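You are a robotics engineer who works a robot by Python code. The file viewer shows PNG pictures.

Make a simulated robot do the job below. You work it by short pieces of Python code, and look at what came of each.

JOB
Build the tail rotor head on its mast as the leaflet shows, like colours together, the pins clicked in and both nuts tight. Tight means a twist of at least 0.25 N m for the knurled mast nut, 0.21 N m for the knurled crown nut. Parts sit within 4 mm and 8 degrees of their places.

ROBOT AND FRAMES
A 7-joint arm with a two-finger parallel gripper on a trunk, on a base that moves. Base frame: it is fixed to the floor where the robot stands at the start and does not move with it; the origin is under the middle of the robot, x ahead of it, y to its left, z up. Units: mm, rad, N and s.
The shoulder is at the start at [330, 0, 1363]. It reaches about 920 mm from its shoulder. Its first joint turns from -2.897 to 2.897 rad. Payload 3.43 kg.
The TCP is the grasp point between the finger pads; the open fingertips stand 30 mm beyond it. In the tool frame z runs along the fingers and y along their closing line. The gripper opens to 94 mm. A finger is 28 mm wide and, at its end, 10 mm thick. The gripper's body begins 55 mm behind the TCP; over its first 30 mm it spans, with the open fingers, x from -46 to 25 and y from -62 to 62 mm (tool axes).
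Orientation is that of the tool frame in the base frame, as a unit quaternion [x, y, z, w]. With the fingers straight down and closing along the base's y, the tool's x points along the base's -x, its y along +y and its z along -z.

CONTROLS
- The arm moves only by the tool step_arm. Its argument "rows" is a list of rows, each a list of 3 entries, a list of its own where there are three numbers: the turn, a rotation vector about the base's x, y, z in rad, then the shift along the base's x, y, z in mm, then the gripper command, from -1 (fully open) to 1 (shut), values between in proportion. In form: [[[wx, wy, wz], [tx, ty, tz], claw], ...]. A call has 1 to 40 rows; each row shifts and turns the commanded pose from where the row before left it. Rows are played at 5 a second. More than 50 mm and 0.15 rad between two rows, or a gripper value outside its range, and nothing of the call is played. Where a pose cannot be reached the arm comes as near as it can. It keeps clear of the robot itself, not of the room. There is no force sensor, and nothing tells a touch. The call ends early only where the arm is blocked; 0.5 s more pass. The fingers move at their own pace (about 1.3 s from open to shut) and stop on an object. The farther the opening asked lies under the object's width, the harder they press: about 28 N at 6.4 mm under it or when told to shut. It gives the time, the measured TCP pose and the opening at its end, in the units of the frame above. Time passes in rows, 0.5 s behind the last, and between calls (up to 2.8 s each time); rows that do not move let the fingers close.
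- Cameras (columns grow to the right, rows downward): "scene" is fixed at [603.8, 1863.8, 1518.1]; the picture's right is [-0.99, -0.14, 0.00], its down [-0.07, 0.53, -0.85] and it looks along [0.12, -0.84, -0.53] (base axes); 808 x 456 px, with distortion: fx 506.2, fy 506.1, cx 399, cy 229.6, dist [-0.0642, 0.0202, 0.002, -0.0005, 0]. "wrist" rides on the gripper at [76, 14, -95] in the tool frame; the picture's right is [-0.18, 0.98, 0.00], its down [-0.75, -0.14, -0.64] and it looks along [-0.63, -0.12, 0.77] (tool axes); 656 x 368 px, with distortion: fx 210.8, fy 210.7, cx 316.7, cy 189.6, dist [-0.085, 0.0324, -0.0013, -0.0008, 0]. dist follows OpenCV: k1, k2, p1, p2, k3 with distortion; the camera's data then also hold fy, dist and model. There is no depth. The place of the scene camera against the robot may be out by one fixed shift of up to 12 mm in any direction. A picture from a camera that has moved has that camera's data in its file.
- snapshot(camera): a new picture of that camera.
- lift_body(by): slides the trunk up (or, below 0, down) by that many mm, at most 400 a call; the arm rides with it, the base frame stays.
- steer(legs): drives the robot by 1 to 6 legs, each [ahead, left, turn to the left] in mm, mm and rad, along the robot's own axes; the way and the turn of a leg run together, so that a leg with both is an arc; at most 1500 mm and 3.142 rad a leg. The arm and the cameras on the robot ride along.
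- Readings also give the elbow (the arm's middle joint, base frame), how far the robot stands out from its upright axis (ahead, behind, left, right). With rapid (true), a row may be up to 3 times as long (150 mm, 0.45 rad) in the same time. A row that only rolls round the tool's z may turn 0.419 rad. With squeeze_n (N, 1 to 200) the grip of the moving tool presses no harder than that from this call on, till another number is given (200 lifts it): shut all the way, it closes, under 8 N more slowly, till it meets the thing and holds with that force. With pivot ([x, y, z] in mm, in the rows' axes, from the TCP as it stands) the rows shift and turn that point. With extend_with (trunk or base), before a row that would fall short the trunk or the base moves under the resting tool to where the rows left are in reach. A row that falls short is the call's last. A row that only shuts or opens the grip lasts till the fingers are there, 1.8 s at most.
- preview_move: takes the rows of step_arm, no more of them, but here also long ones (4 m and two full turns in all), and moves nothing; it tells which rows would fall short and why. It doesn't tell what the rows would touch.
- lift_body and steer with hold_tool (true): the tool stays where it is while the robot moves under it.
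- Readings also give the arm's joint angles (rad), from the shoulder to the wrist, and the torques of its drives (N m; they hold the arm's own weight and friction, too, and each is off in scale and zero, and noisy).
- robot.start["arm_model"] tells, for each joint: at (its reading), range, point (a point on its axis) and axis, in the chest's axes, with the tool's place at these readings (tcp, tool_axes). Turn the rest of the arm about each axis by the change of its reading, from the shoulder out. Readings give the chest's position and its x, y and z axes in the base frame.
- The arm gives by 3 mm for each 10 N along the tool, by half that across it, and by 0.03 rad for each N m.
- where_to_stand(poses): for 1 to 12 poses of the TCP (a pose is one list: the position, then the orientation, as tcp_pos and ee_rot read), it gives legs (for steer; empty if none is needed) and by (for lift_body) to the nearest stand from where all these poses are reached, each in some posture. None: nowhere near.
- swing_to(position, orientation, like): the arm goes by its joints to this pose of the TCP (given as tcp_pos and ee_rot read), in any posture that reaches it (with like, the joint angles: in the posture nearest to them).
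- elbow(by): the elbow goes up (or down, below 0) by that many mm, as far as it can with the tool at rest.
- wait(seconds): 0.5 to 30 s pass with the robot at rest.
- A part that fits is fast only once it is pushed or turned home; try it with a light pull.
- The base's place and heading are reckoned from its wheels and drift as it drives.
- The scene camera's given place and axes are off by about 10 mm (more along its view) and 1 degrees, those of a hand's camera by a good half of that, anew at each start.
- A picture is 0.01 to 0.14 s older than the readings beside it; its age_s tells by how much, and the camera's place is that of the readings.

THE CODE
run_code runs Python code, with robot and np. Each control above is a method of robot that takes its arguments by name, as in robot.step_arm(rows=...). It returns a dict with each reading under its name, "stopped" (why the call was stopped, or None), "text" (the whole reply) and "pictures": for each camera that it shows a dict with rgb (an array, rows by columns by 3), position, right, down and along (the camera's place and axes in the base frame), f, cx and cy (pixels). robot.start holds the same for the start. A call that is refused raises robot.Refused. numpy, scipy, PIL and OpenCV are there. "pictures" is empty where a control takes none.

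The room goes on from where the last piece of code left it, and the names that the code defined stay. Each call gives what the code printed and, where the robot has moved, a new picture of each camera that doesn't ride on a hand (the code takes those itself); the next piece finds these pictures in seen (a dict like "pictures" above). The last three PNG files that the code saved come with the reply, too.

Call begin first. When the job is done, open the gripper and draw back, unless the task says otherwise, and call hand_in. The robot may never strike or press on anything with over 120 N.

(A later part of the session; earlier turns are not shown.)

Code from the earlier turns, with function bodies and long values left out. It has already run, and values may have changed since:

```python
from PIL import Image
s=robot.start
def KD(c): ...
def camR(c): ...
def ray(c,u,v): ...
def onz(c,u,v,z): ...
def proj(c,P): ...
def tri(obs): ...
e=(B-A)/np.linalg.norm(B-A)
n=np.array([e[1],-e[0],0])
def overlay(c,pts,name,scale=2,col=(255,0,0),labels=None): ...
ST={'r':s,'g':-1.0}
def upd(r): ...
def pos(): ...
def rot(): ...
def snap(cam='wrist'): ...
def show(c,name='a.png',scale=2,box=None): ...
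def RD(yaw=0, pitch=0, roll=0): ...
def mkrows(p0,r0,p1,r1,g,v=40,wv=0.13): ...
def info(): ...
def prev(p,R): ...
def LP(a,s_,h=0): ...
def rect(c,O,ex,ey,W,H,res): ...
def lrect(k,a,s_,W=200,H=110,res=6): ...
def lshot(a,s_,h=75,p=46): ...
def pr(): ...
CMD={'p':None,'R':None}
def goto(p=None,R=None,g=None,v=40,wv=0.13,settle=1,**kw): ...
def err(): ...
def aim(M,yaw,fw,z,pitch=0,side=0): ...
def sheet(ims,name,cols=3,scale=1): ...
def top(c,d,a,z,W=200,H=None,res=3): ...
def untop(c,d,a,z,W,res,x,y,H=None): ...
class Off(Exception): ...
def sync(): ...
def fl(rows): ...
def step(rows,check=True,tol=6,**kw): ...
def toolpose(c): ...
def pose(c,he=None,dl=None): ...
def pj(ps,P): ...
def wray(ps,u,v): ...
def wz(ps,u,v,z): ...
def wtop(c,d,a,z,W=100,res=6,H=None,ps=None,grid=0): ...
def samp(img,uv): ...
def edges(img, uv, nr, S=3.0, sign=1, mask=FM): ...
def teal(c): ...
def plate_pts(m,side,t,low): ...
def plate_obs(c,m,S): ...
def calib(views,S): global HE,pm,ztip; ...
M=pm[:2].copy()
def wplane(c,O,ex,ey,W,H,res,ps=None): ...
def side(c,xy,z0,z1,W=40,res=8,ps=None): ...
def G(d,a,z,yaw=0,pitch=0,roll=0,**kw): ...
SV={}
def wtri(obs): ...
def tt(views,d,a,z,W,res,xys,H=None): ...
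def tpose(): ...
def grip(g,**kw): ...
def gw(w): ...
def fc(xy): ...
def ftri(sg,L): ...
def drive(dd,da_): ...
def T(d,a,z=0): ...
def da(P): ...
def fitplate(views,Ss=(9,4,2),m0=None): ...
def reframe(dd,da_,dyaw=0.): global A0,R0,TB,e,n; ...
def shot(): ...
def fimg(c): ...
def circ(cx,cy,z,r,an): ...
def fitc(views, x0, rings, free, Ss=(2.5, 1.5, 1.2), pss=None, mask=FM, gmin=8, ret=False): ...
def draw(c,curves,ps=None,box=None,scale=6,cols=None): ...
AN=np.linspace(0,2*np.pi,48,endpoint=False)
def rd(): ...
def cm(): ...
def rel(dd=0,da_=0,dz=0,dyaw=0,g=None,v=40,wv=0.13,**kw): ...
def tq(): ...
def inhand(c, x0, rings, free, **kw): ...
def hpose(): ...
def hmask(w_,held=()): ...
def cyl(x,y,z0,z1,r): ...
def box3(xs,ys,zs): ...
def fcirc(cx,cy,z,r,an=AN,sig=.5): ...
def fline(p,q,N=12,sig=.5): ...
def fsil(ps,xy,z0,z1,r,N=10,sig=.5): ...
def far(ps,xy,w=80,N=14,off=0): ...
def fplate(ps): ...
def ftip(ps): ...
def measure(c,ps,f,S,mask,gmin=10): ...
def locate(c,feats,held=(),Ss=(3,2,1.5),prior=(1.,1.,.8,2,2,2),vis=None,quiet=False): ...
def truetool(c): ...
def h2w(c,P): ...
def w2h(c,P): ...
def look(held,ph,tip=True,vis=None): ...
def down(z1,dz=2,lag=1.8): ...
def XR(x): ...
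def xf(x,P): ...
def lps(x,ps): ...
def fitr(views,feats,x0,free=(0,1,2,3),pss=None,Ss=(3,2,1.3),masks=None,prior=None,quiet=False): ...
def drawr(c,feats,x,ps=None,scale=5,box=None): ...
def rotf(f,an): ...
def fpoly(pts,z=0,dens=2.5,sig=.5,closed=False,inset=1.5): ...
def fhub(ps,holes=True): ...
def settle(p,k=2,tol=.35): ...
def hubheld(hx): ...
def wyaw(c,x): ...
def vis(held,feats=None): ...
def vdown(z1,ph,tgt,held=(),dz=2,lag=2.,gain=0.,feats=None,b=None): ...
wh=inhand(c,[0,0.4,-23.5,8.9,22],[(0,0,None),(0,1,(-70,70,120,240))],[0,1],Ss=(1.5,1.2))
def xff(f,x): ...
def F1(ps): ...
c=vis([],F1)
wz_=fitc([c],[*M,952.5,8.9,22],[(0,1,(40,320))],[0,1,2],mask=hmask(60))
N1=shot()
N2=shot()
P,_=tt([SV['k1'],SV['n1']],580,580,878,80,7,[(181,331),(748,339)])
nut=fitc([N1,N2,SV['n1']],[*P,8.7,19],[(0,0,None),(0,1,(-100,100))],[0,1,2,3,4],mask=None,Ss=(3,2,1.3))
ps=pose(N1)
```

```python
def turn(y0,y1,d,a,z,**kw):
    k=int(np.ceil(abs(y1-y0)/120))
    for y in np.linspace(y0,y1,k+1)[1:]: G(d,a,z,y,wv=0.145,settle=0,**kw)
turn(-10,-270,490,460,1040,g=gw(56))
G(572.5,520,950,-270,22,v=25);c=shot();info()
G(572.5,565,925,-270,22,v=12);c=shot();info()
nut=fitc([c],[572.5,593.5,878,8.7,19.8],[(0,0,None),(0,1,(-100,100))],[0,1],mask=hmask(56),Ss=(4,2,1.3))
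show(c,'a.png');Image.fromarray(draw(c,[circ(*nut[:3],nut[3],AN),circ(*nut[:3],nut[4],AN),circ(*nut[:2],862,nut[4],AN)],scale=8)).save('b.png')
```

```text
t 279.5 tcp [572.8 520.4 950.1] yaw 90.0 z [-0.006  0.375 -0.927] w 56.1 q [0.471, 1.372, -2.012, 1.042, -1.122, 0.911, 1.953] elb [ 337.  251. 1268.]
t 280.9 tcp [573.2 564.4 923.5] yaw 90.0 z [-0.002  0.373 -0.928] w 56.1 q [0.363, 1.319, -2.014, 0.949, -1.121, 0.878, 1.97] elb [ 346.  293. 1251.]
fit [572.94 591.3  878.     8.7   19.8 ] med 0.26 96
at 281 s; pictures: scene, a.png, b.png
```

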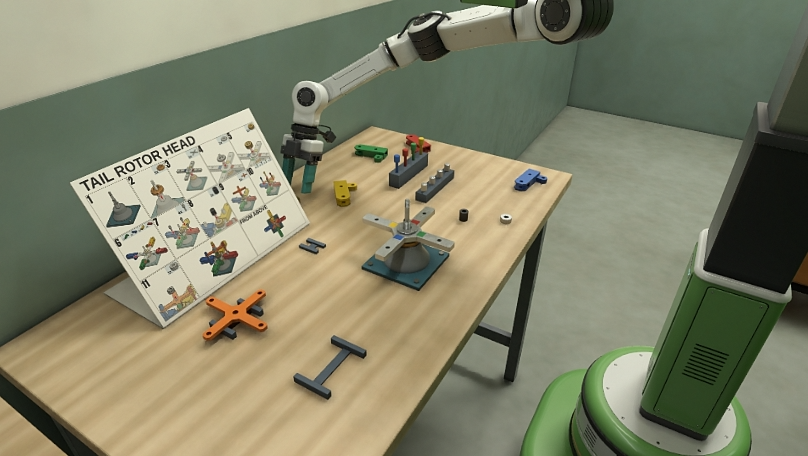

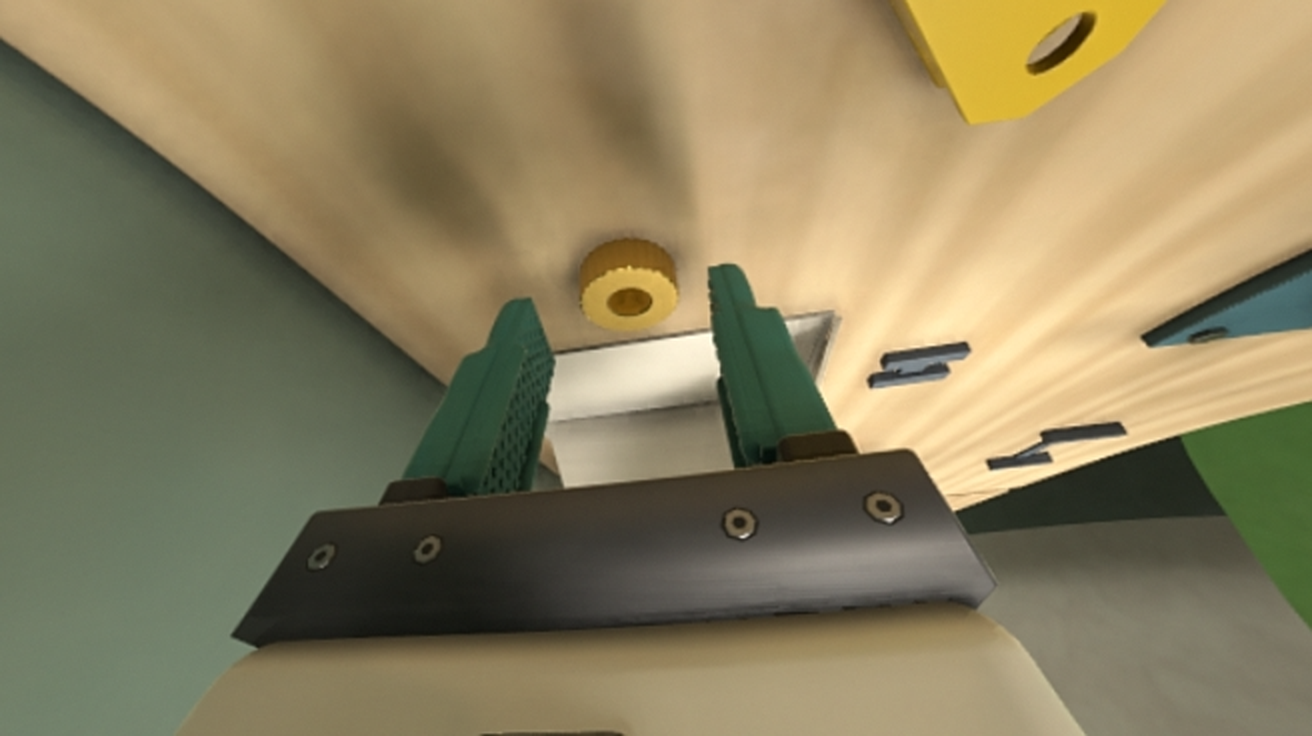

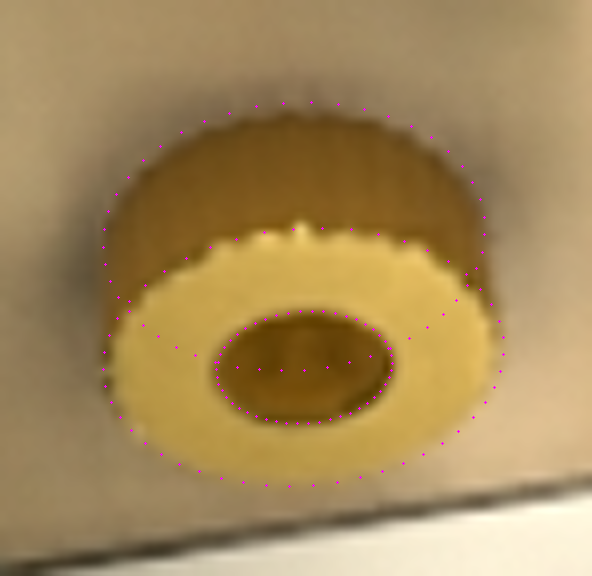

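```python
G(572.9,581,895.5,-270,22,v=7);print(rd(),tq())
print(grip(1,squeeze_n=20));zg=rd()[2];c=shot()
G(572.9,570,925,-270,22,v=8);G(500,560,940,-270,22,v=20);G(400,550,930,-270,22,v=20);print(ST['r']['width']);c2=shot()
G(400,550,900,-270,22,v=8);down(894,1.5)
grip(gw(56));G(400,545,940,-270,22,v=10);G(400,555,945,-270,0);c3=shot()
sheet([c,c2,c3],'a.png',2,1.2)
```

```text
[572.295 580.857 895.1  ] [ 1.67 21.96  9.14  1.17  1.09 -0.07  0.01]
39.5
39.5
cmd 898.5 [-1.7 -1.5 -0.1] [ 1.52 18.6  10.85  3.06  1.09 -0.34] 39.5
cmd 897.0 [-0.2 -2.  -1.1] [ 0.84 17.12 10.38  2.35  1.17 -0.31] 39.5
cmd 895.5 [-0.2 -0.6  0.2] [ 0.89 17.53 10.6   2.78  1.09 -0.25] 39.5
cmd 894.0 [-0.  -0.5  1.4] [ 1.08 17.21  9.64  2.6   0.91 -0.18] 39.5
BLOCKED
at 296 s; pictures: scene, a.png
```

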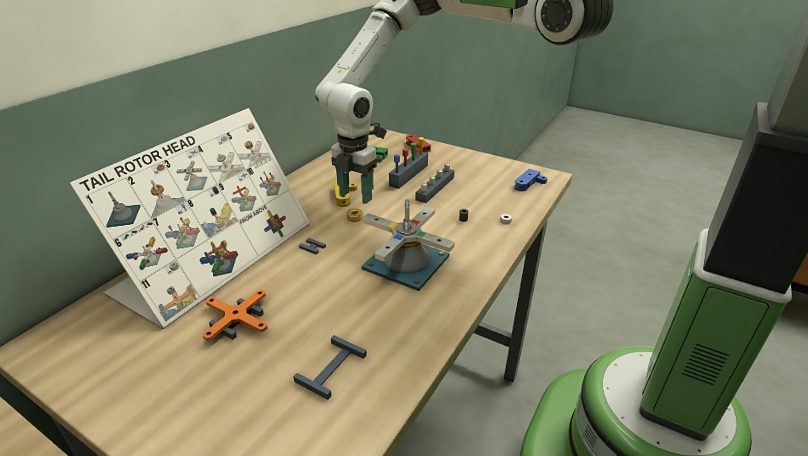

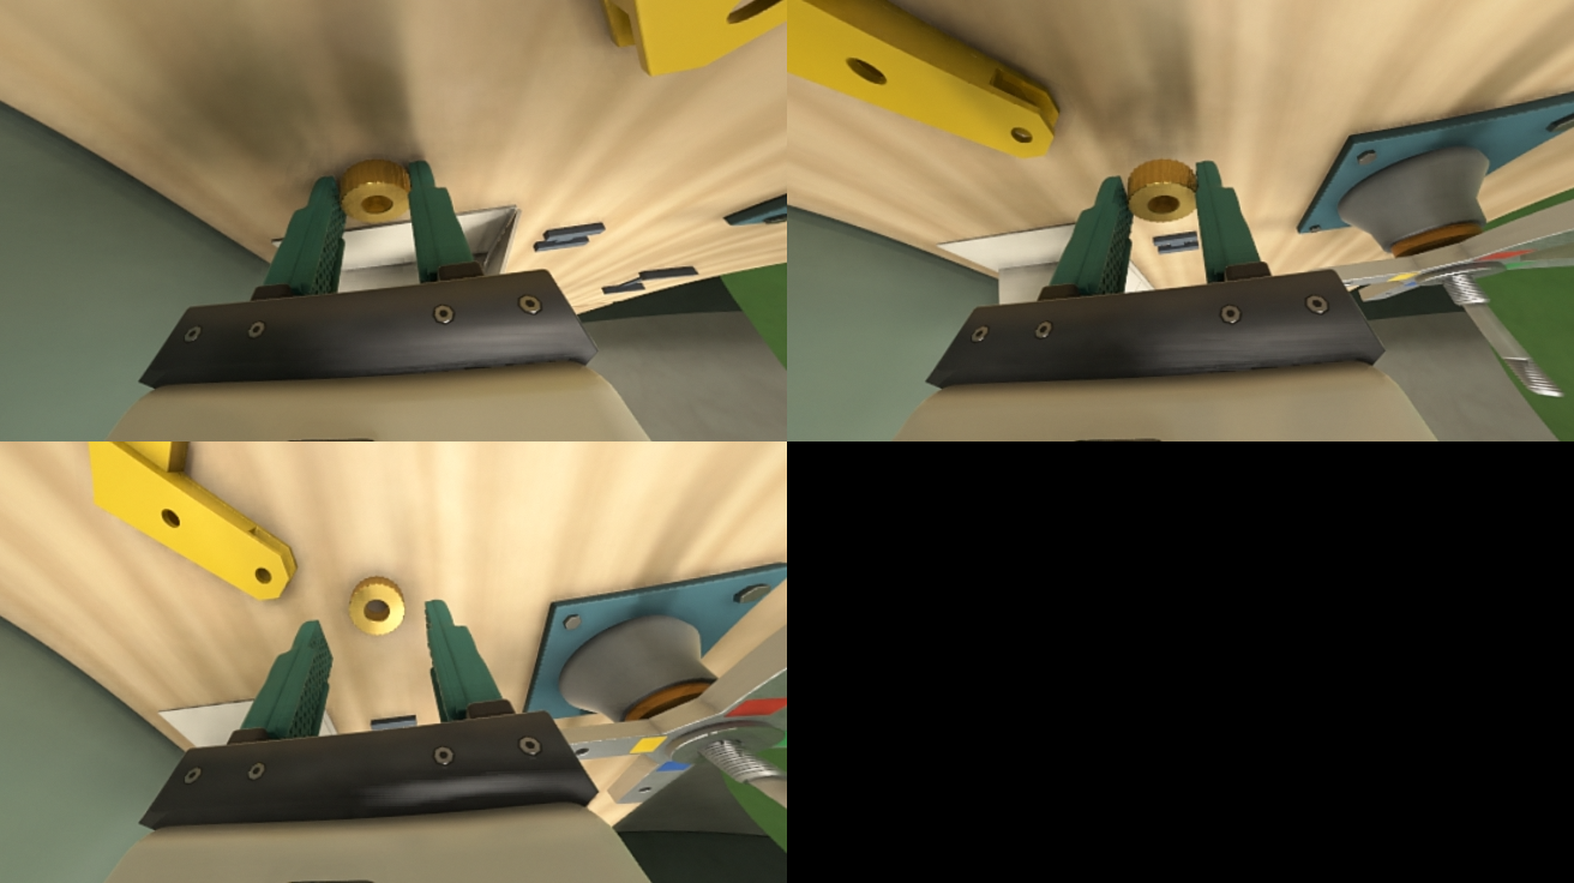

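```python
NV=[c3]
G(410,555,975,-270)
for yaw in (-180,-90,0):
    G(410,555,975,yaw,wv=0.145);NV.append(shot())
RN=[(0,0,None),(0,1,(-100,100))]
x=fitc(NV[:1],[400,562,876,8.7,19.5],RN,[0,1],mask=hmask(56),Ss=(5,3,1.5))
for c in NV: fitc([c],x,RN,[0,1],mask=hmask(56),Ss=(4,2,1.3))
nut=fitc(NV,x,RN,[0,1,2,3,4],mask=hmask(56),Ss=(4,2,1.3))
G(nut[0]+.8,nut[1],910,0,v=15);G(nut[0]+.8,nut[1],893,0,v=6);c=shot();print(rd())
nh=inhand(c,[0,0,nut[2]-893,*nut[3:]],RN,[0,1],Ss=(4,2,1.3));inhand(c,nh,RN,[0,1,2])
def dn(c,nh,h=14,ps=None): return draw(c,[circ(*nh[:3],nh[3],AN),circ(*nh[:3],nh[4],AN),circ(*nh[:2],nh[2]-h,nh[4],AN)],ps or hpose(),scale=7,box=[255,110,370,210])
Image.fromarray(dn(c,nh)).save('a.png')
```

```text
fit [399.13 562.56 876.     8.7   19.5 ] med 0.28 101
fit [399.13 562.56 876.     8.7   19.5 ] med 0.28 101
fit [400.17 562.2  876.     8.7   19.5 ] med 0.31 100
fit [399.05 561.87 876.     8.7   19.5 ] med 0.23 101
fit [400.26 562.44 876.     8.7   19.5 ] med 0.31 98
fit [399.38 562.28 877.14   8.93  19.23] med 0.31 386
[398.792 561.442 893.1  ]
fit [  1.15  -0.14 -15.86   8.93  19.23] med 0.26 87
fit [  0.25   0.   -14.54   8.93  19.23] med 0.19 85
at 307 s; pictures: scene, a.png
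```

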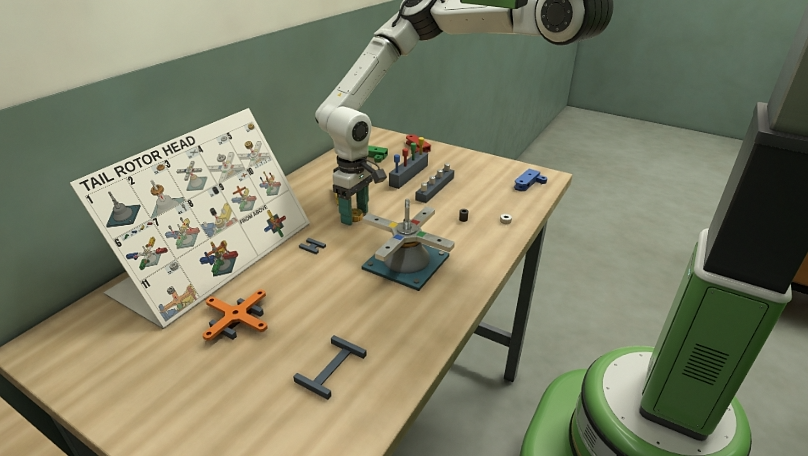

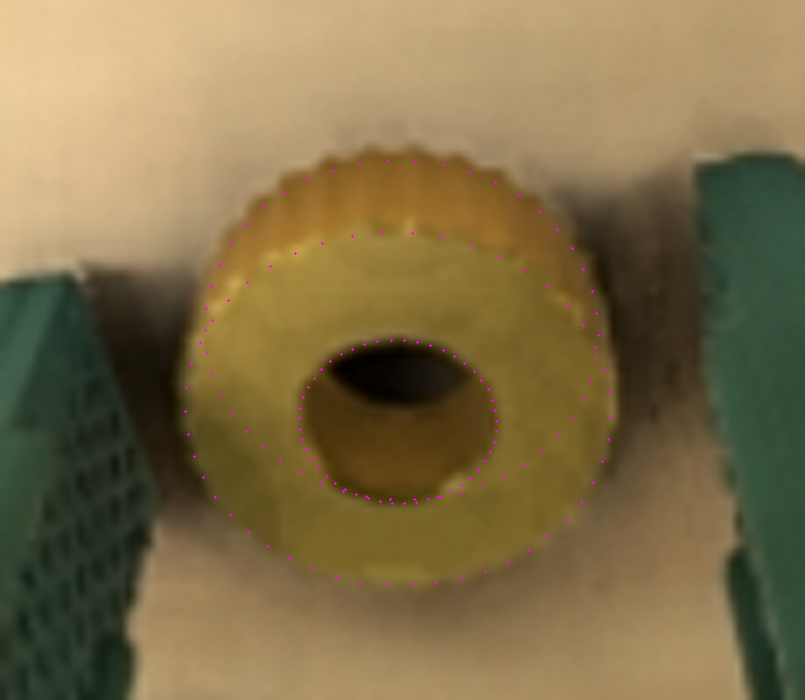

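```python
rel(.6,0,0)
print(grip(1,squeeze_n=20));rel(dz=10,v=5);G(400,562,1075,0,v=30);c=shot()
nh=inhand(c,[0.5,0,-15.3,8.93,19.4],RN,[0,1]);inhand(c,nh,RN,[0,1,2])
G(M[0]+.5,M[1],1075,0,v=30);G(M[0]+.5,M[1],1058,0,v=10)
held=[cyl(*nh[:2],-15,-32,20.5)]
c=vis(held,F1);P=h2w(c,nh[:3]);print(P-[*M,0]);rel(*(M-P[:2]),0)
c=vdown(1034,nh[:3],M,held,dz=6,feats=F1)
c=vdown(1006,nh[:3],M,held,dz=7,feats=F1,gain=.6);show(c,'b.png');Image.fromarray(dn(c,nh,16)).save('a.png');info()
```

```text
39.3
fit [ -0.08   0.51 -15.3    8.93  19.4 ] med 0.24 85
fit [  0.73   0.15 -16.54   8.93  19.4 ] med 0.28 86
[  -0.373    0.071 1041.896]
cmd 1052.0 part [  -0.6    -0.29 1036.81] vis-cmd [-1.3 -0.8  0.1] rd-cmd [-1.8 -0.6  0.1] [ 1.45 15.78  9.93  1.82  0.95  0.04] 39.2
cmd 1046.0 part [  -0.87    0.34 1030.73] vis-cmd [-1.6 -0.1  0. ] rd-cmd [-0.8  0.8 -0.9] [ 0.76 15.11 10.23  1.66  1.04  0.15] 39.2
cmd 1040.0 part [  -1.5    -0.55 1024.35] vis-cmd [-2.2 -1.  -0.4] rd-cmd [-2.5 -0.3 -0.3] [ 0.7  15.71 10.42  1.74  1.19  0.26] 39.2
cmd 1034.0 part [  -0.64   -0.15 1018.69] vis-cmd [-1.4 -0.6 -0. ] rd-cmd [-1.6 -0.5 -1.4] [ 1.16 15.82  9.85  2.18  1.05  0.23] 39.2
cmd 1027.0 part [  -0.37    0.11 1012.32] vis-cmd [-1.1 -0.4  0.6] rd-cmd [-0.6 -0.7 -0.4] [ 0.72 16.19  9.97  2.26  1.06  0.12] 39.2
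cmd 1020.0 part [  -0.29    0.18 1004.35] vis-cmd [-1.  -0.3 -0.4] rd-cmd [-1.1  0.1  0. ] [ 0.94 15.52 10.37  2.16  1.01  0.06] 39.2
cmd 1013.0 part [  0.49   0.23 997.84] vis-cmd [-0.3 -0.2  0.1] rd-cmd [ 0.1 -0.6 -0.3] [ 0.85 15.46 10.22  2.86  1.03  0.09] 39.2
cmd 1006.0 part [ -1.82  -0.38 990.56] vis-cmd [-2.3 -0.7 -0.1] rd-cmd [-2.7 -1.  -0.3] [ 1.27 16.06 10.49  3.21  1.03 -0.02] 39.2
t 321.3 tcp [ 199.2  653.4 1005.3] yaw -0.3 z [-0.005  0.003 -1.   ] w 39.2 q [-0.017, 1.681, -2.105, 2.077, -1.738, 1.049, -1.028] elb [ 369.  426. 1377.]
at 321 s; pictures: scene, b.png, a.png
```

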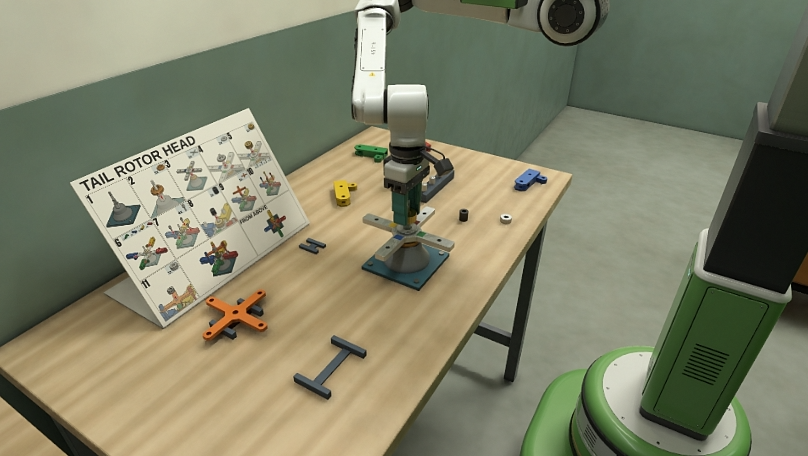

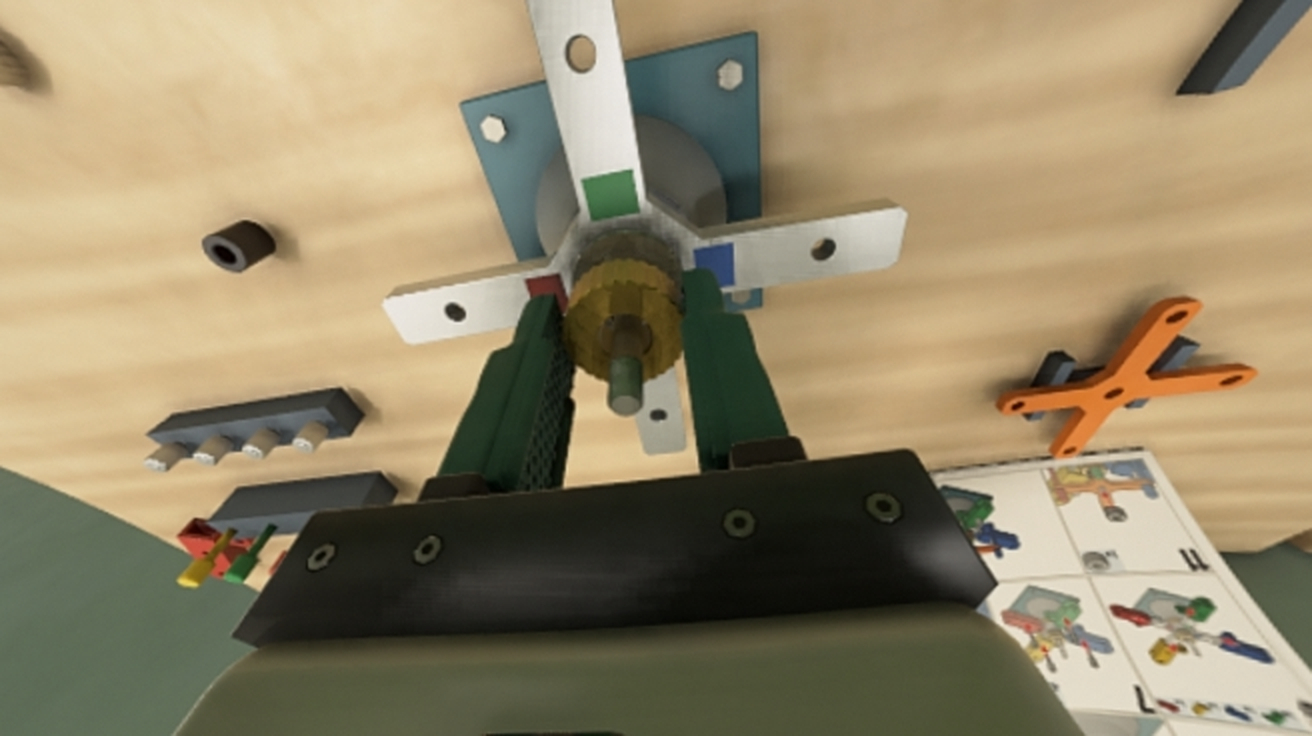

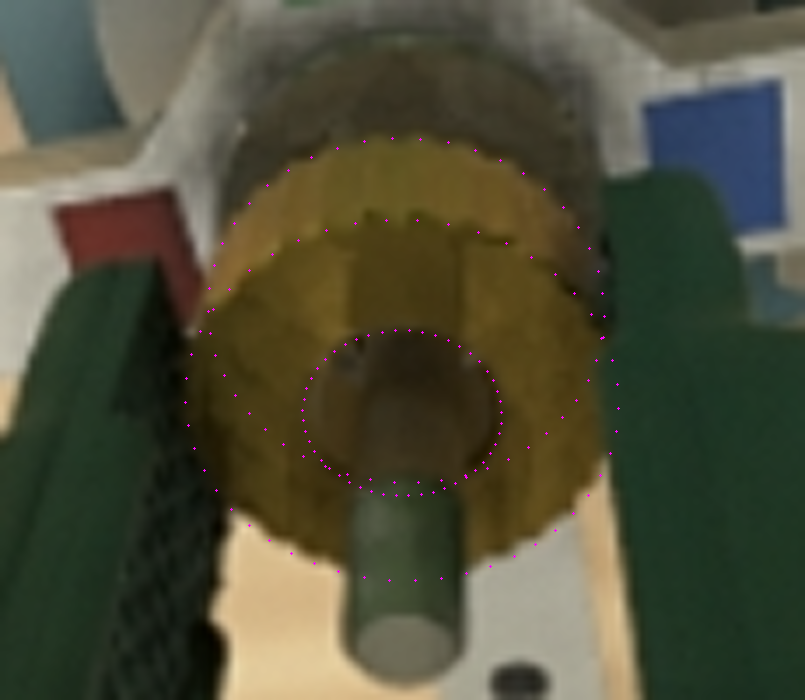

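```python
nh[:3]=[0.2,0.4,-15.8]
G(M[0]+1.2,M[1]+.4,1006,100,wv=0.145);info()
for i in range(2):
    c=vis(held,F1);P=h2w(c,nh[:3]);print(P-[*M,0],truetool(c)[1]-cm())
    if np.abs(P[:2]-M).max()<.5: break
    rel(*(M-P[:2])*.7,-.5)
c=vdown(990,nh[:3],M,held,dz=1.5,feats=F1,lag=1.7,b=0);show(c,'b.png')
```

```text
t 324.3 tcp [ 199.1  653.6 1005.6] yaw 99.7 z [-0.006 -0.006 -1.   ] w 39.2 q [-0.084, 1.773, -2.19, 2.073, -1.684, 0.934, -2.754] elb [ 361.  446. 1411.]
[  0.468  -0.052 990.542] [-0.233 -0.537  0.34 ]
cmd 1004.5 part [  0.78   0.11 988.64] vis-cmd [ 0.1 -0.4 -0.1] rd-cmd [-0.1  0.4  0.6] [ 0.89 15.38  9.72  1.97  0.94  0.08] 39.2
cmd 1003.0 part [  1.02   0.18 986.91] vis-cmd [ 0.3 -0.3 -0.3] rd-cmd [-2.1 -0.3 -1. ] [ 0.94 16.28  9.34  1.76  0.94  0.12] 39.2
cmd 1001.5 part [  1.25  -0.19 986.48] vis-cmd [ 0.6 -0.7  0.8] rd-cmd [-1.  -1.3 -0.8] [ 0.89 15.33  9.01  1.29  0.91  0.32] 39.2
cmd 1000.0 part [  0.56  -0.33 983.46] vis-cmd [-0.1 -0.8 -0.7] rd-cmd [-0.2  0.4 -0.5] [ 0.66 17.47  9.28  2.09  0.95  0.34] 39.2
cmd 998.5 part [  0.78  -0.34 983.33] vis-cmd [ 0.1 -0.9  0.6] rd-cmd [-0.1  0.4  0.8] [ 1.98 16.09  7.96  1.93  0.67  0.56] 39.2
cmd 997.0 part [  0.63  -0.32 980.7 ] vis-cmd [-0.1 -0.8 -0.5] rd-cmd [-0.9 -1.  -0.9] [ 1.63 16.41  8.87  1.93  0.7   0.39] 39.2
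cmd 995.5 part [  0.66  -0.18 979.94] vis-cmd [-0.  -0.7  0.2] rd-cmd [-1.4 -0.   0.3] [ 0.33 16.02  9.12  1.73  0.83  0.27] 39.2
cmd 994.0 part [  0.38  -0.01 978.19] vis-cmd [-0.3 -0.5 -0. ] rd-cmd [-1.7 -1.6 -0.2] [ 1.4  16.3   8.54  1.73  0.84  0.22] 39.3
cmd 992.5 part [ -0.08  -0.07 977.1 ] vis-cmd [-0.8 -0.6  0.4] rd-cmd [-1.4  0.5 -0.4] [ 1.61 16.41  8.68  1.88  0.68  0.13] 39.3
cmd 991.0 part [ -0.06  -0.06 977.08] vis-cmd [-0.8 -0.6  1.9] rd-cmd [-1.4  0.4  1.1] [ 1.19 15.37  7.36  1.73  0.26  0.54] 39.3
BLOCKED
at 330 s; pictures: scene, b.png
```

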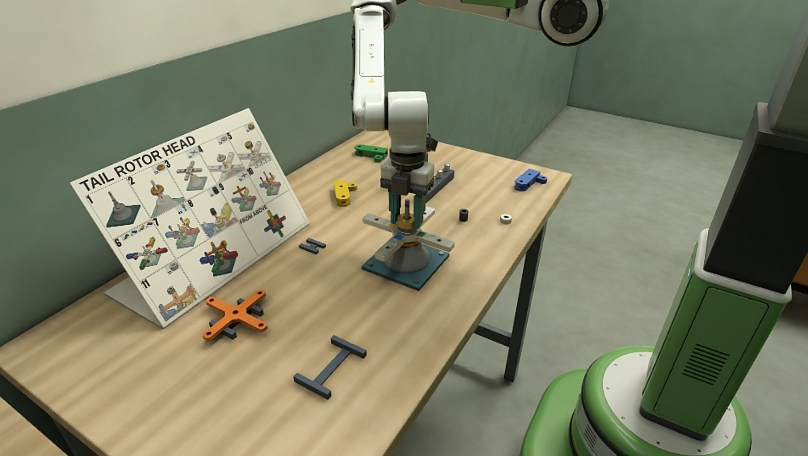

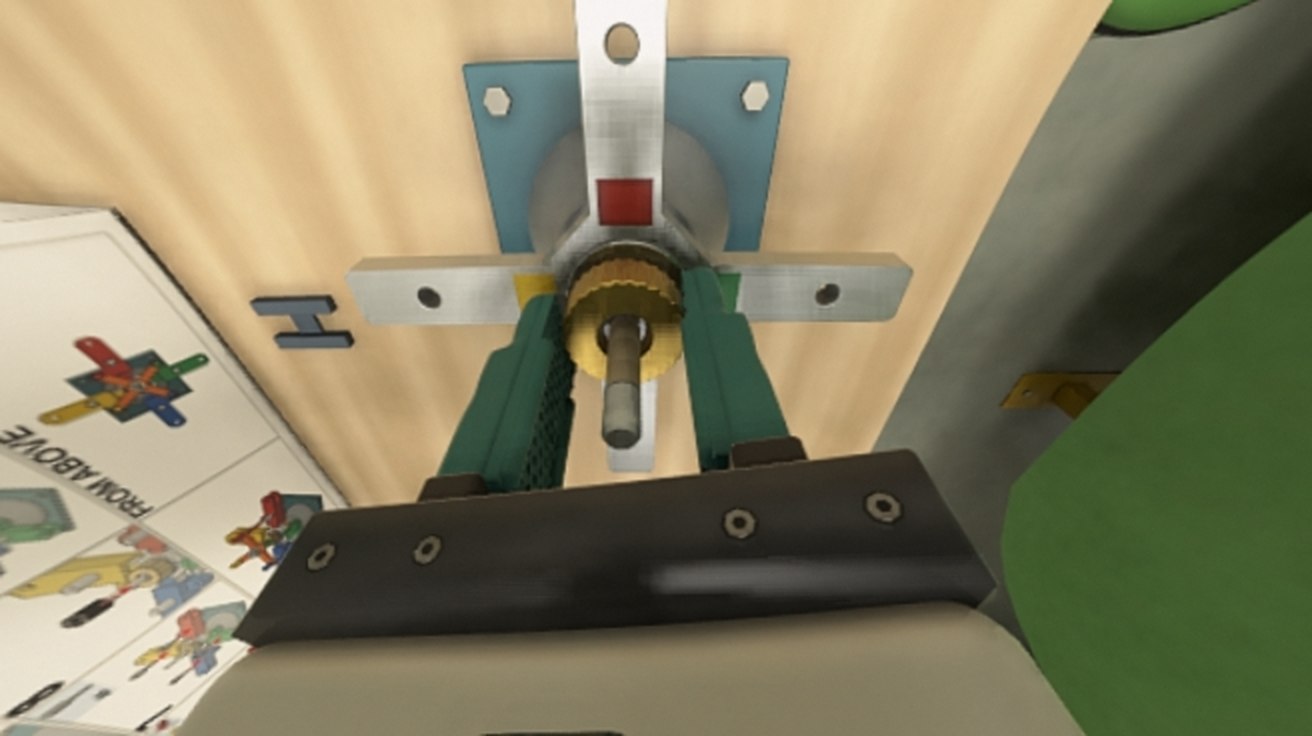

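```python
def yawnow():
    x=CMD['R'].apply([1,0,0]);return np.degrees(np.arctan2(-x@e,-x@n))
def q7(): return ST['r']['joint angles'][6]
LOG=[]
def screw(nsteps,ph,held,feats,dth=30,press=1.2,tmax=.3,pitch=0.,qmax=2.9):
    for i in range(nsteps):
        if q7()+np.radians(dth)>qmax: return 'end'
        rel(dz=-pitch*dth/360,dyaw=-dth,wv=0.2 if pitch==0 else .14)
        c=vis(held,feats);Rt,p=truetool(c);P=h2w(c,ph);lagy=np.degrees((rot()*CMD['R'].inv()).as_rotvec()[2])
        print('yaw %.0f'%yawnow(),'part',(P-[*M,0]).round(2),'vis-cmd',(p-cm()).round(1),'lag %.2f'%lagy,tq(),ST['r']['width']);LOG.append(c)
        if abs(tq()[6])>tmax: return 'torque'
        dz=(p[2]-press)-cm()[2]
        if abs(dz)>.3: rel(dz=float(np.clip(dz,-2.5,2.5)),settle=0)
    return 'more'
print(screw(6,nh[:3],held,F1,pitch=2));show(LOG[-1],'b.png')
```

```text
yaw 70 part [ -0.02   0.01 976.94] vis-cmd [-0.9 -0.7  1.9] lag 0.07 [ 1.09 14.89  7.9   1.75  0.55  0.2   0.03] 39.3
yaw 40 part [ -0.08   0.06 976.98] vis-cmd [-1.2 -0.8  1.4] lag -0.11 [ 1.14 15.54 10.2   2.24  0.88  0.25  0.08] 39.3
yaw 10 part [  0.     0.09 976.79] vis-cmd [-1.3 -0.8  1.4] lag -0.23 [ 1.26 15.31  9.37  2.68  0.88  0.18  0.09] 39.3
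yaw -20 part [  0.03   0.08 976.57] vis-cmd [-1.5 -0.7  1.3] lag -0.28 [ 2.12 15.55 10.12  3.06  0.72  0.42 -0.02] 39.3
yaw -50 part [  0.07   0.11 976.45] vis-cmd [-1.6 -0.4  1.4] lag -0.17 [ 1.9  14.68 10.35  2.59  0.76  0.31  0.05] 39.3
yaw -80 part [  0.13   0.03 976.32] vis-cmd [-1.5 -0.3  1.4] lag -0.17 [ 1.21 14.28 10.64  2.69  0.64  0.29  0.06] 39.3
more
at 337 s; pictures: scene, b.png
```

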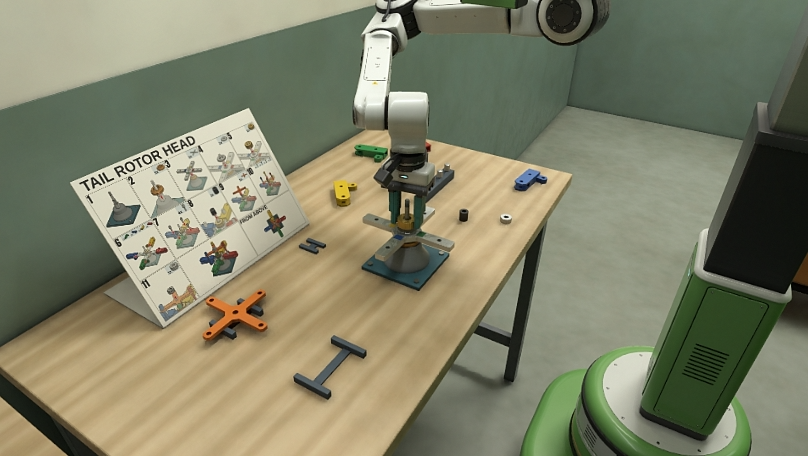

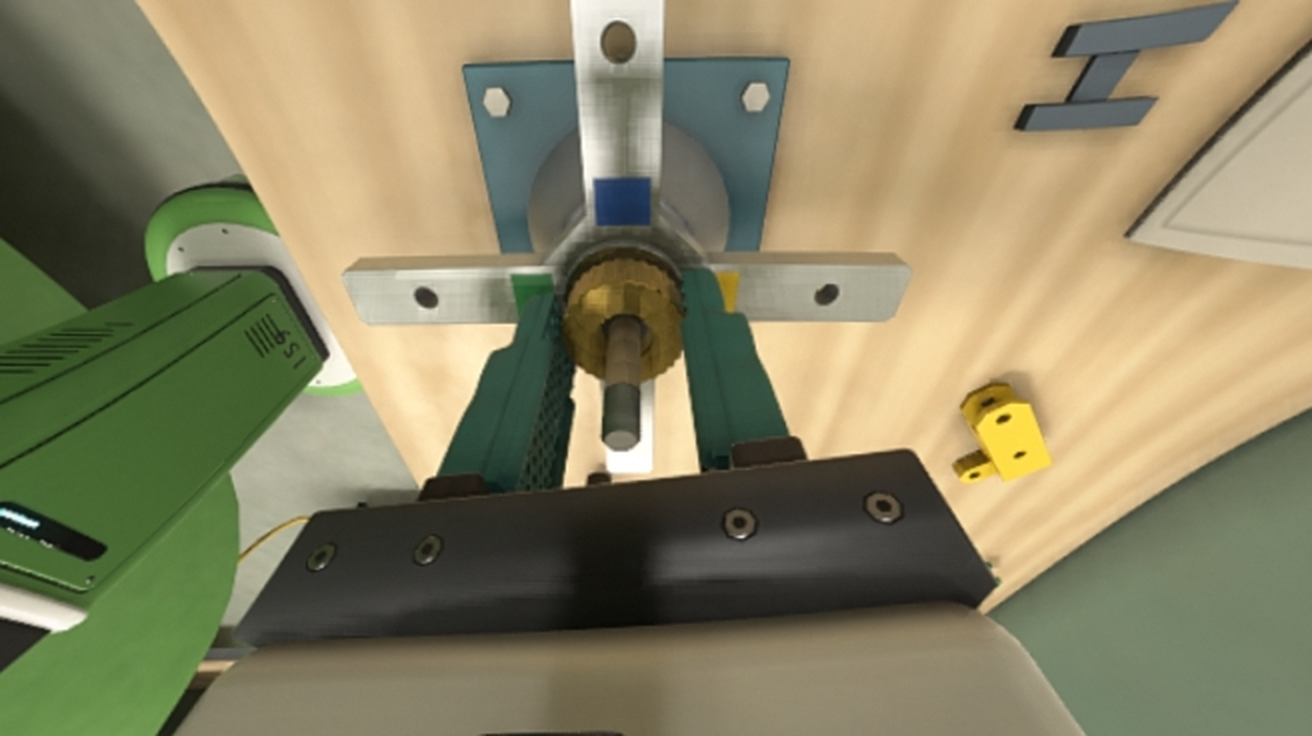

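```python
print(screw(6,nh[:3],held,F1,dth=45,pitch=2,press=.7))
def rewind(wopen,sq,ystart=100):
    c=LOG[-1];p=truetool(c)[1]
    rel(dz=p[2]-cm()[2],settle=1);grip(gw(wopen))
    k=(q7()+2.8)*180/np.pi;N=int(np.ceil(k/20))
    step([[[0,0,np.radians(k/N)],[0,0,0],ST['g']]]*N+[[[0,0,0],[0,0,0],ST['g']]])
    c=shot();print('regrip',grip(1,squeeze_n=sq),'q7',q7());return c
for k in range(2):
    c=rewind(50,20)
    c=shot();x=inhand(c,nh,RN,[2]);
    r_=screw(8,x[:3],held,F1,dth=53,pitch=2,press=.4);print(r_)
    if r_!='end':break
show(LOG[-1],'b.png')
```

```text
yaw -125 part [  0.19   0.01 976.08] vis-cmd [-1.3  0.   1.4] lag -0.20 [ 1.58 15.07 11.23  3.36  0.87  0.3   0.04] 39.3
yaw -170 part [  0.3   -0.09 976.03] vis-cmd [-0.8 -0.   0.9] lag -0.34 [ 1.54 14.84 12.09  3.69  0.36  0.26  0.05] 39.3
yaw 145 part [  0.26  -0.24 975.94] vis-cmd [-0.5 -0.4  1.1] lag -0.21 [ 2.41 14.95 13.24  3.82  0.71  0.25 -0.02] 39.3
end
regrip 39.1 q7 -2.571
fit [  0.2    0.4  -18.1    8.93  19.4 ] med 0.26 73
yaw 37 part [  0.43   0.4  974.92] vis-cmd [-0.6 -0.5  1.6] lag -0.22 [ 2.49 16.42  9.28  2.59  1.02  0.8   0.07] 39.1
yaw -16 part [  0.55  -0.05 974.75] vis-cmd [-0.9 -0.8  0.5] lag 0.04 [ 1.79 16.2  11.5   2.52  1.07  0.27  0.13] 39.1
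yaw -69 part [  0.28  -0.41 974.77] vis-cmd [-1.3 -0.7  0.8] lag -0.01 [ 1.74 17.75 13.69  2.73  1.08  0.24  0.03] 39.1
yaw -122 part [  0.38   0.25 975.23] vis-cmd [-1.1  0.3  1.2] lag 0.07 [ 1.99 16.54 12.92  2.89  0.61  0.2   0.08] 38.7
yaw -175 part [  0.79  -0.03 975.89] vis-cmd [-0.1  0.   1.4] lag 0.16 [ 2.24 15.86 13.95  4.75  1.16  0.09  0.09] 38.5
yaw 132 part [  0.46  -0.61 975.82] vis-cmd [-0.3 -0.9  0.6] lag 0.16 [ 2.07 14.99 13.44  5.59  1.14  0.18  0.07] 38.5
end
regrip 39.4 q7 -2.583
fit [  0.2    0.4  -16.2    8.93  19.4 ] med 0.46 35
yaw 37 part [  0.33   0.27 981.25] vis-cmd [-0.8 -0.6  3.8] lag -0.38 [ 1.86 15.49  8.96  1.33  0.69  0.64  0.01] 39.5
yaw -16 part [  0.6   -0.11 981.67] vis-cmd [-0.9 -0.9  2. ] lag -0.29 [ 1.53 16.79 12.32  2.43  1.07  0.11  0.03] 39.5
yaw -69 part [  0.8    0.11 986.04] vis-cmd [-0.9 -0.2  5.1] lag 0.00 [ 1.03 14.93  9.77  3.73  1.05 -0.08 -0.12] 22.0
yaw -122 part [  0.3    0.05 986.54] vis-cmd [-1.1  0.1  3.4] lag -0.01 [ 2.45 16.25 12.33  2.61  0.42  0.45  0.09] 9.8
yaw -175 part [  0.74   0.03 987.77] vis-cmd [-0.3  0.   2.4] lag 0.00 [ 2.7  15.85 13.27  4.57  1.42 -0.42 -0.03] 9.9
yaw 132 part [  0.91  -1.1  989.9 ] vis-cmd [ 0.1 -1.4  2.8] lag -0.07 [ 0.88 14.12 14.52  4.99  1.4  -0.39  0.1 ] 9.7
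end
at 383 s; pictures: scene, b.png
```

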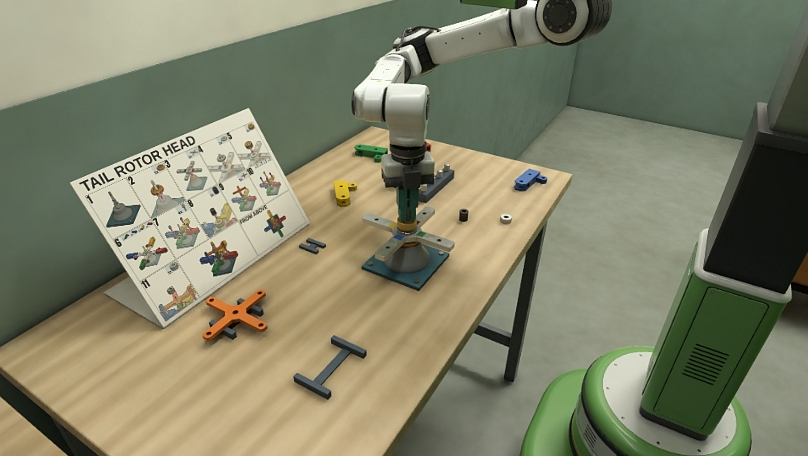

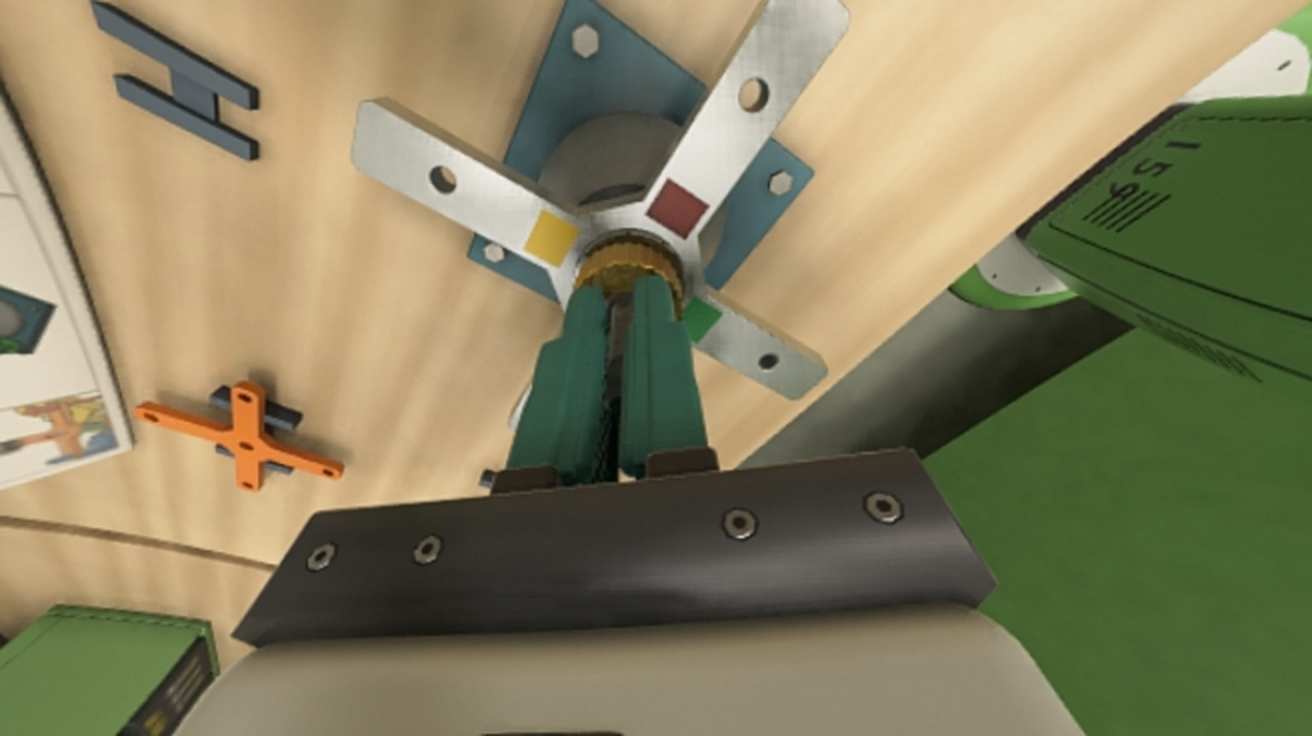

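```python
grip(gw(54));info()
NT=[]
for k in range(3):
    c=vis([],F1);NT.append(c);print(truetool(c)[1]-cm(),rd()-cm())
    if k<2: rel(dyaw=100,wv=.145)
def nutz(views,z0): return fitc(views,[*M,z0,8.93,19.4],[(0,1,(35,325))],[2],mask=hmask(54),Ss=(3,2,1.3))
for c in NT: x=nutz([c],973)
x=nutz(NT,x[2])
sheet([draw(c,[circ(*x[:3],19.4,AN),circ(*M,x[2]-16,19.4,AN),circ(*M,952.5,22,AN)],scale=6) for c in NT],'a.png',3);info()
```

```text
t 384.0 tcp [ 198.7  653.4 1010.9] yaw 131.9 z [ 0.001  0.004 -1.   ] w 54.2 q [0.188, 1.234, -1.766, 2.103, -1.96, 1.578, 2.787] elb [ 348.  354. 1225.]
[-0.501 -0.671  5.2  ] [-1.739 -0.605  5.201]
[-0.696 -0.003  5.581] [-1.554 -0.529  5.701]
time_s: 390.3
tcp_pos: [717.9, 992.3, 1011.6]
ee_rot: [0.424, 0.906, -0.001, 0.0]
width: 54.2
joint angles: [0.024, 1.625, -2.037, 2.087, -1.763, 1.143, -0.56]
joint torques: [1.72, 15.65, 9.38, 3.17, 0.93, 0.04, -0.11]
elbow: [783.3, 702.6, 1359.9]
joints allow a turn about the tool's z of: [3.84, -2.443]
trunk travel left (down, up): [-552.0, 58.0]
robot x, y, heading: [125.8, 944.1, -0.388]
stands out: [771.0, 450.0, 354.0, 339.0]
chest position: [431.7, 818.5, 1356.9]
chest axes: [[0.9262, -0.377, -0.0002], [0.377, 0.9262, -0.0001], [0.0002, 0.0, 1.0]]
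read-cmd [-1.4 -0.3  5.9] [-0.1   0.05 -0.02]
Traceback (most recent call last):
  File "code57", line 6, in <module>
    if k<2: rel(dyaw=100,wv=.145)
            ~~~^^^^^^^^^^^^^^^^^^
  File "code32", line 5, in rel
    return goto(CMD['p']+n*dd+e*da_+[0,0,dz],Rot.from_rotvec([0,0,np.radians(dyaw)])*CMD['R'],g,v,wv,**kw)
  File "code14", line 18, in goto
    r=step(rows[:40],**kw); rows=rows[40:]
  File "code17", line 20, in step
    print(r['text']);err();raise Off('off')
                           ^^^^^^^^^^^^^^^^
Off: off
at 390 s; pictures: scene
```

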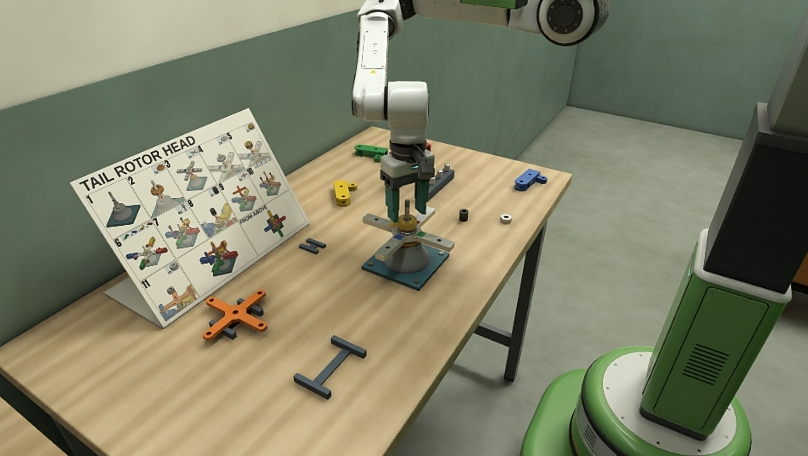

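```python
def resync(c):
    Rt,p=truetool(c);CMD['p']=T(*p)
c=vis([],F1);NT.append(c);resync(c)
def nutz(views,z0): return fitc(views,[*M,z0,8.93,19.4],[(0,1,(35,325))],[2],mask=hmask(54),Ss=(3,2,1.3))
for c in NT: x=nutz([c],973)
x=nutz(NT,x[2])
sheet([draw(c,[circ(*x[:3],19.4,AN),circ(*M,x[2]-16,19.4,AN),circ(*M,952.5,22,AN)],scale=6) for c in NT],'a.png',3)
def chk(tag):
    c=vis([],F1);print(tag,'vis-cmd',(truetool(c)[1]-cm()).round(1),'rd-cmd',(rd()-cm()).round(1),'q7',q7(),'elb',round(ST['r']['elbow'][2]),ST['r']['chest position'][2],ST['r']['trunk travel left (down, up)'],ST['r']['time_s'])
def roll(k,per=20):
    N=int(np.ceil(abs(k)/per));step([[[0,0,np.radians(k/N)],[0,0,0],ST['g']]]*N+[[[0,0,0],[0,0,0],ST['g']]],tol=10)
chk('start');roll(120);chk('fast+');roll(-300);chk('fast-');roll(300);chk('fast+');roll(-150,8);chk('slow-')
grip(gw(46),squeeze_n=20);chk('grip');grip(gw(54));chk('open')
```

```text
fit [199.22 653.63 974.     8.93  19.4 ] med 0.47 57
fit [199.22 653.63 973.08   8.93  19.4 ] med 0.30 51
fit [199.22 653.63 972.88   8.93  19.4 ] med 0.42 50
fit [199.22 653.63 973.17   8.93  19.4 ] med 0.36 152
start vis-cmd [-0. -0. -0.] rd-cmd [-0.3  0.3  0.3] q7 -0.56 elb 1360 1356.9 [-552.0, 58.0] 390.3
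fast+ vis-cmd [ 1.1 -1.5 -0.3] rd-cmd [ 0.8 -1.8 -0.7] q7 -2.627 elb 1407 1356.9 [-552.0, 58.0] 391.8
fast- vis-cmd [ 1.4  0.5 -0.6] rd-cmd [ 1.5  0.8 -0.6] q7 2.461 elb 1247 1356.9 [-552.0, 58.0] 395.5
fast+ vis-cmd [ 1.  -0.1  0.3] rd-cmd [0.1 0.5 0. ] q7 -2.625 elb 1408 1356.9 [-552.0, 58.0] 398.9
slow- vis-cmd [ 0.   0.8 -0. ] rd-cmd [-0.2  0.8 -0.1] q7 -0.042 elb 1347 1356.9 [-552.0, 58.0] 403.0
grip vis-cmd [0.1 0.6 0.2] rd-cmd [-0.2  0.7  0.1] q7 -0.045 elb 1347 1356.9 [-552.0, 58.0] 404.1
open vis-cmd [-0.4  0.2  0.4] rd-cmd [-0.2  1.1 -0.4] q7 -0.044 elb 1347 1356.9 [-552.0, 58.0] 404.9
at 405 s; pictures: scene, a.png
```

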